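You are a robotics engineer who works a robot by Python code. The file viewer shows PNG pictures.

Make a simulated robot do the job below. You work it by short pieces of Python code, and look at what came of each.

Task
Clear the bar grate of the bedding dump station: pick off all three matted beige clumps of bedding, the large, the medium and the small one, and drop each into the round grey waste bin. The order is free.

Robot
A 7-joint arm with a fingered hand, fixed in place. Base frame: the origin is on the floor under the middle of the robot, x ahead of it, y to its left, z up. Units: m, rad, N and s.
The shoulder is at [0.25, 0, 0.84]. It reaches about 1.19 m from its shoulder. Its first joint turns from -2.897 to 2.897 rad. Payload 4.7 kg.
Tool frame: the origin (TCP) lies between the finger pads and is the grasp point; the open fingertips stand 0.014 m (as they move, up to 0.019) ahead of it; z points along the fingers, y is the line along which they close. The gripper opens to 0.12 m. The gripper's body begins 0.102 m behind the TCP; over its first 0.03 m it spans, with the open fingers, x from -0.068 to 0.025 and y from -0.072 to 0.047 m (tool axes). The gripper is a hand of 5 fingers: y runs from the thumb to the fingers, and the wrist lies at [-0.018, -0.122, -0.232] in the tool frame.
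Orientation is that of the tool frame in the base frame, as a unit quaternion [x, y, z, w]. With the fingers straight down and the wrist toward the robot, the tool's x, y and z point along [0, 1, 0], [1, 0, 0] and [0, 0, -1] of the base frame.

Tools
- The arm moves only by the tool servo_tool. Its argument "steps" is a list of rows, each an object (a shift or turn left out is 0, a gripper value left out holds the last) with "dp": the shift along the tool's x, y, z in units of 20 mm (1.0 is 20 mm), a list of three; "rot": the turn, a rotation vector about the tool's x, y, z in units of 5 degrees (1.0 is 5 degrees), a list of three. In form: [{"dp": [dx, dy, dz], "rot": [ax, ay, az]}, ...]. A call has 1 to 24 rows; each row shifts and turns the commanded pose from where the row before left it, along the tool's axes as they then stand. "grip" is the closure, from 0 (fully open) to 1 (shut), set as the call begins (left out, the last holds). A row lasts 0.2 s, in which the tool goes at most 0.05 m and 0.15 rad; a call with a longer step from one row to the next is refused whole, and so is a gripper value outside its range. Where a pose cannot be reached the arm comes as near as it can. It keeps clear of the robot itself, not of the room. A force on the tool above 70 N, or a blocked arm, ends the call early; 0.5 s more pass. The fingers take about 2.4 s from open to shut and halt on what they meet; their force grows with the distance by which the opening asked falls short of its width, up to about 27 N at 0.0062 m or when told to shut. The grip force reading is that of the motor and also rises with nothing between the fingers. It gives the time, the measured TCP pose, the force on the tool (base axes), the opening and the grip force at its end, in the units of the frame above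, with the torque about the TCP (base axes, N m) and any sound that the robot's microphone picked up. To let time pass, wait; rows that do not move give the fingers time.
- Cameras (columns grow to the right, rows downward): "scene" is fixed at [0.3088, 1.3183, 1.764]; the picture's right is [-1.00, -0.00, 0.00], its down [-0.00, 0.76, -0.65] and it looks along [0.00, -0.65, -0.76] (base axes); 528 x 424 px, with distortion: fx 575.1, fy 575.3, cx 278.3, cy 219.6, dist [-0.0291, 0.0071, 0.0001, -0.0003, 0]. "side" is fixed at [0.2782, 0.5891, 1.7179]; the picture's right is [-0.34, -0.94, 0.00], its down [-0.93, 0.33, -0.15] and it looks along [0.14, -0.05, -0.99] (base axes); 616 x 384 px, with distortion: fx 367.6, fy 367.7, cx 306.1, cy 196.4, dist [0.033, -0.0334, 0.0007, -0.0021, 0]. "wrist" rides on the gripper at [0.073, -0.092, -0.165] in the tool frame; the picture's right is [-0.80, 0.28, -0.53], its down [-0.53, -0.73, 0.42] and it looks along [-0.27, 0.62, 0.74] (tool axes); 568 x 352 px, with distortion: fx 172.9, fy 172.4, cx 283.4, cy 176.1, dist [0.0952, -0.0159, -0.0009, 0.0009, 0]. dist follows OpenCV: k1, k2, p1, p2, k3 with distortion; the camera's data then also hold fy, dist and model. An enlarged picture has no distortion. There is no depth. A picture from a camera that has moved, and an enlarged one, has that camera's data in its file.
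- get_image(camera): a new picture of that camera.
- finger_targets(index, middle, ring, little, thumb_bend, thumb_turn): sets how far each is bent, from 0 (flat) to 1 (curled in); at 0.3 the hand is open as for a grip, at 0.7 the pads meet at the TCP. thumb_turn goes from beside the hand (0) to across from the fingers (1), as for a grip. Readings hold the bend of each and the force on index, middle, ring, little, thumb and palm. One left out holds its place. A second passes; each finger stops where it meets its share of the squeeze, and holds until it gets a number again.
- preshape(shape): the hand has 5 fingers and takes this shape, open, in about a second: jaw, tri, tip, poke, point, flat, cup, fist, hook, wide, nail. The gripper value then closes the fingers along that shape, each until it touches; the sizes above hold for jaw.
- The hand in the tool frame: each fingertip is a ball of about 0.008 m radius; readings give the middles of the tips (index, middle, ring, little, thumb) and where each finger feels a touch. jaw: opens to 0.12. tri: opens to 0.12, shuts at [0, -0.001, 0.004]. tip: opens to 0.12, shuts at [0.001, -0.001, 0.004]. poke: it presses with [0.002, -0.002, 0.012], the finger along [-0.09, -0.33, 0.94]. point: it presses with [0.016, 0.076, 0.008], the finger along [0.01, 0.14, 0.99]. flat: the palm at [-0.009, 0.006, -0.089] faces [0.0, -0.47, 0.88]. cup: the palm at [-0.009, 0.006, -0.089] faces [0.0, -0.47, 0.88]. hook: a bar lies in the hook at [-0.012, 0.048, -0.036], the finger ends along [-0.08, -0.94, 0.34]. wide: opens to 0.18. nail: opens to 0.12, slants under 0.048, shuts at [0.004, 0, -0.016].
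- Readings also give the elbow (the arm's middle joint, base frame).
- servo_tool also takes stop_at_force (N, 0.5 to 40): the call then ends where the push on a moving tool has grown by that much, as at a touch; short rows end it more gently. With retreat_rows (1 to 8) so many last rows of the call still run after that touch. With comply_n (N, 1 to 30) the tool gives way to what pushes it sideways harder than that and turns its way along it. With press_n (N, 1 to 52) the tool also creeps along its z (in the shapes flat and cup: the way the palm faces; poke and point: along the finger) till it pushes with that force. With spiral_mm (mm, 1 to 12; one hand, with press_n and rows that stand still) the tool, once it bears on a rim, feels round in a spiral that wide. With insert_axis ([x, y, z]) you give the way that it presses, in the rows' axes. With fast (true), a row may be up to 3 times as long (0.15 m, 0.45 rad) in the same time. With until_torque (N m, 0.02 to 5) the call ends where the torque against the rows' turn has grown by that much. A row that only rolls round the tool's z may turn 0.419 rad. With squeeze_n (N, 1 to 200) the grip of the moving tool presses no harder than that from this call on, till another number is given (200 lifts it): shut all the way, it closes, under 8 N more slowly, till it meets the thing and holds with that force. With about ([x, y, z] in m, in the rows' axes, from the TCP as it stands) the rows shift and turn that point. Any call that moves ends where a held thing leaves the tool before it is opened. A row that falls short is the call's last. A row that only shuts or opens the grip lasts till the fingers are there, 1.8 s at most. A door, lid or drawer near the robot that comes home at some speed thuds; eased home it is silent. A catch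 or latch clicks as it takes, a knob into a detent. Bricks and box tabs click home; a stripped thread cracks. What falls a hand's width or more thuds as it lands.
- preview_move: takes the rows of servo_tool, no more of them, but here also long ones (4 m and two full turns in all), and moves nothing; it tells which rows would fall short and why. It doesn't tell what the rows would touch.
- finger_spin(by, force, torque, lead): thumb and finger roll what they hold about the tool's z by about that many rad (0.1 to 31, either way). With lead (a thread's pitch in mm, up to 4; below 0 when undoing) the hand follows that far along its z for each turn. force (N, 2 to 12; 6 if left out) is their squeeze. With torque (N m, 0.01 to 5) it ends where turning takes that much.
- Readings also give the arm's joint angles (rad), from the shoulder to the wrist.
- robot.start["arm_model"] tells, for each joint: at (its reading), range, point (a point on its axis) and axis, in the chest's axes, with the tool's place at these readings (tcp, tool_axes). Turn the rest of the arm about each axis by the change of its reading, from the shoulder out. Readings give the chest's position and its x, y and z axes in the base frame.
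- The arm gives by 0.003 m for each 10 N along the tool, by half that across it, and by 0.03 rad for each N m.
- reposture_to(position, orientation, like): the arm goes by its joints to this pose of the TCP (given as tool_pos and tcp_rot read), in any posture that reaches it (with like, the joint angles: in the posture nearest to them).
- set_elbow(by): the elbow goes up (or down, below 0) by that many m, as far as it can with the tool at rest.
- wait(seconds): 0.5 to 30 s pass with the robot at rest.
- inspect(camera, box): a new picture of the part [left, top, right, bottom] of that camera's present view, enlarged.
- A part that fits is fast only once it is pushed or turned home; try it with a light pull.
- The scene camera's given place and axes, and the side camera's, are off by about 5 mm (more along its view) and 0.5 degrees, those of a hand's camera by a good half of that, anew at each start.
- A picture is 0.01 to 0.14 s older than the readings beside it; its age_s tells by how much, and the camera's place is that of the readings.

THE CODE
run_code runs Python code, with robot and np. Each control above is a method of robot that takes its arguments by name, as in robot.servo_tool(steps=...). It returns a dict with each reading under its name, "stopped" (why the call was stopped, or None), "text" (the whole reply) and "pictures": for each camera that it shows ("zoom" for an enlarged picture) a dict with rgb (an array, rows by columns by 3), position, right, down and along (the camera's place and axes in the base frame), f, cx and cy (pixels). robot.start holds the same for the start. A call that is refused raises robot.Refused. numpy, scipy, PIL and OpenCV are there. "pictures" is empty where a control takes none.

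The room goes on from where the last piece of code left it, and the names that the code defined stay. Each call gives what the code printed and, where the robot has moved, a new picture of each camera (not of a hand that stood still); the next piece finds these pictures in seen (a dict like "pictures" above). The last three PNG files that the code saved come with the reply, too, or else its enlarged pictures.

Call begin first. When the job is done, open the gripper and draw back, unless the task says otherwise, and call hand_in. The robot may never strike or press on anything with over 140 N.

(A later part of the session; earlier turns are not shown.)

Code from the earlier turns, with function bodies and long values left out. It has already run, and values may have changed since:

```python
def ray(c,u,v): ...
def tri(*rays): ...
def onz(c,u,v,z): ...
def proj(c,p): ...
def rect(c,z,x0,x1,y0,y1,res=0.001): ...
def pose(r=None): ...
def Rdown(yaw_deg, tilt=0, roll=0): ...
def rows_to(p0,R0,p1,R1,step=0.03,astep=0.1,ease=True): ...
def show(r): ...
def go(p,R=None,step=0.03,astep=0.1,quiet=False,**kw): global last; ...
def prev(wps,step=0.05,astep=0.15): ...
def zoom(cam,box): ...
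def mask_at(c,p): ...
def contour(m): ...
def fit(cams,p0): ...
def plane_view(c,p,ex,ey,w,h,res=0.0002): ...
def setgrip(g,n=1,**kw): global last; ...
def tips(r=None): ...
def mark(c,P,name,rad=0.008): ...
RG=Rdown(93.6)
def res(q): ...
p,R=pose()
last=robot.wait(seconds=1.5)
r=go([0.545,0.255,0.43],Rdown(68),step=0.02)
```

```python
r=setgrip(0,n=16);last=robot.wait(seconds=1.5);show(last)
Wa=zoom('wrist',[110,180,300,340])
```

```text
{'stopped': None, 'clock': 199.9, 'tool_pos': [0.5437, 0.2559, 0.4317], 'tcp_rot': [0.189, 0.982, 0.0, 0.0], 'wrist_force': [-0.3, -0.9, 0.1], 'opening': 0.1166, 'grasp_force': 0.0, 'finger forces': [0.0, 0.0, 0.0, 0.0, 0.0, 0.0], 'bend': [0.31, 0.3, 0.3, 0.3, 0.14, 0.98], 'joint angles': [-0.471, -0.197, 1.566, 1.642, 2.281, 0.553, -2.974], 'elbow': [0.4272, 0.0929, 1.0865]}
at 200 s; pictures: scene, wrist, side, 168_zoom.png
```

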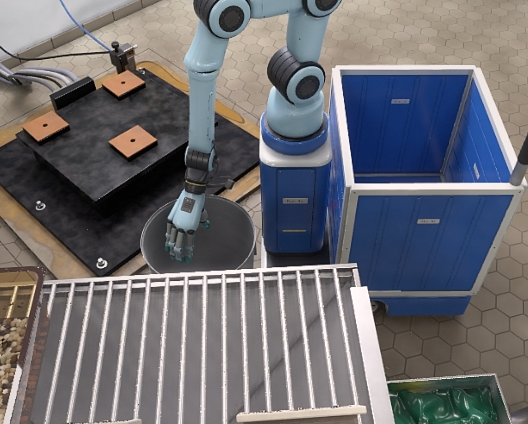

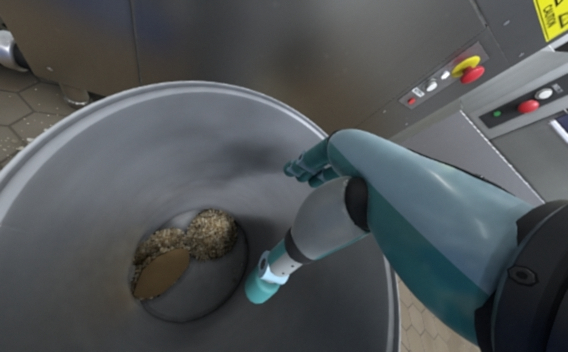

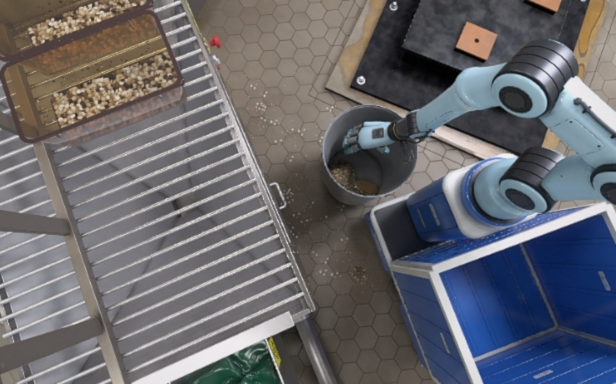

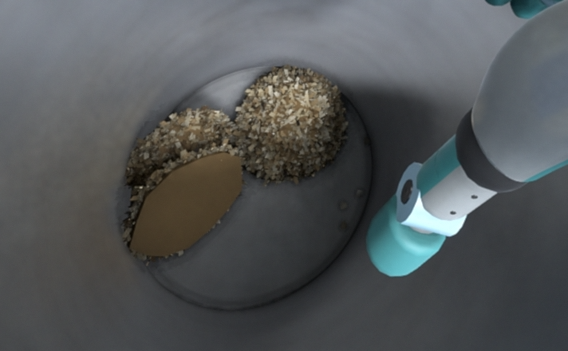

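```python
go([0.545,0.255,0.66],Rdown(80),step=0.025,quiet=True)
Wa=zoom('wrist',[120,205,250,325])
go([0.52,0.38,0.98],Rdown(90),step=0.03,quiet=True)
go([0.25,0.52,1.05],Rdown(90),step=0.03,quiet=True)
last=robot.wait(seconds=2);show(last)
zf=zoom('side',[305,90,435,220])
zg=zoom('scene',[20,250,400,424])
```

```text
{'stopped': None, 'clock': 211.2, 'tool_pos': [0.2509, 0.5199, 1.0478], 'tcp_rot': [0.0, 1.0, 0.003, 0.002], 'wrist_force': [0.4, 0.2, 0.2], 'opening': 0.1166, 'grasp_force': 0.0, 'finger forces': [0.0, 0.1, 0.1, 0.1, 0.0, 0.1], 'bend': [0.31, 0.3, 0.3, 0.3, 0.13, 0.98], 'joint angles': [-1.527, -0.197, 0.075, 1.897, 0.035, 0.717, -0.063], 'elbow': [0.25, -0.0372, 1.3259]}
at 211 s; pictures: scene, wrist, side, 171_zoom.png, 175_zoom.png, 176_zoom.png
```

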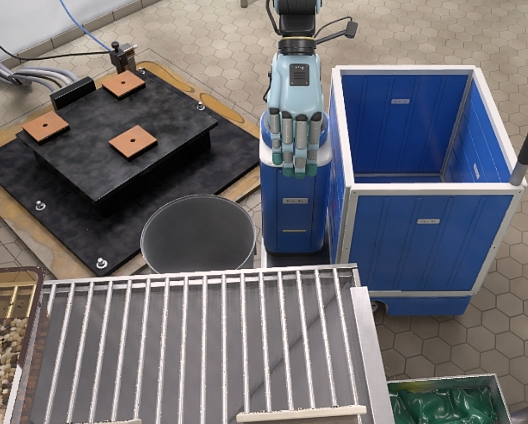

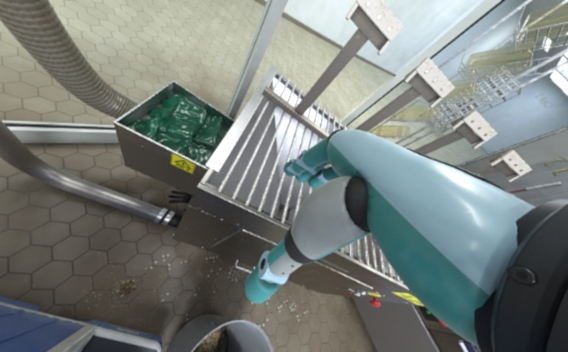

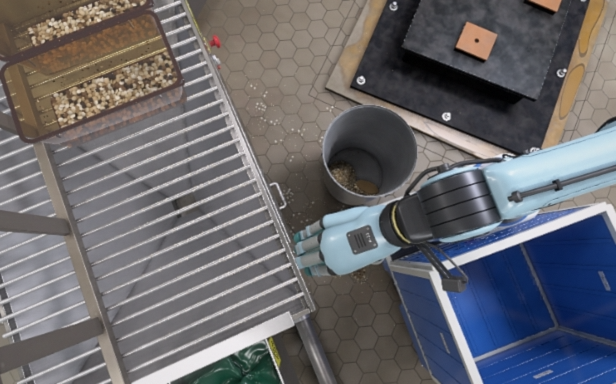

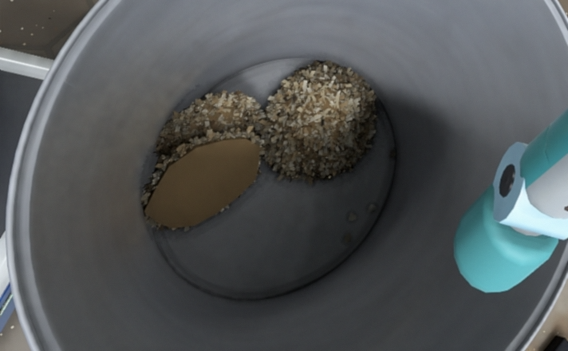

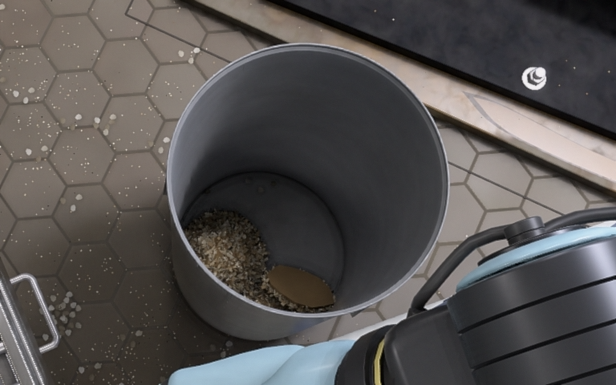

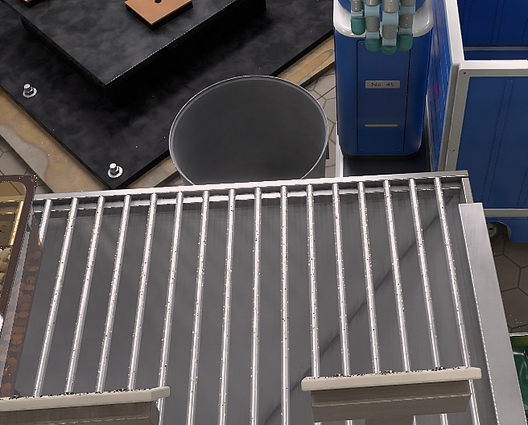

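Request:
hand_in()

```text
Handed in.
```

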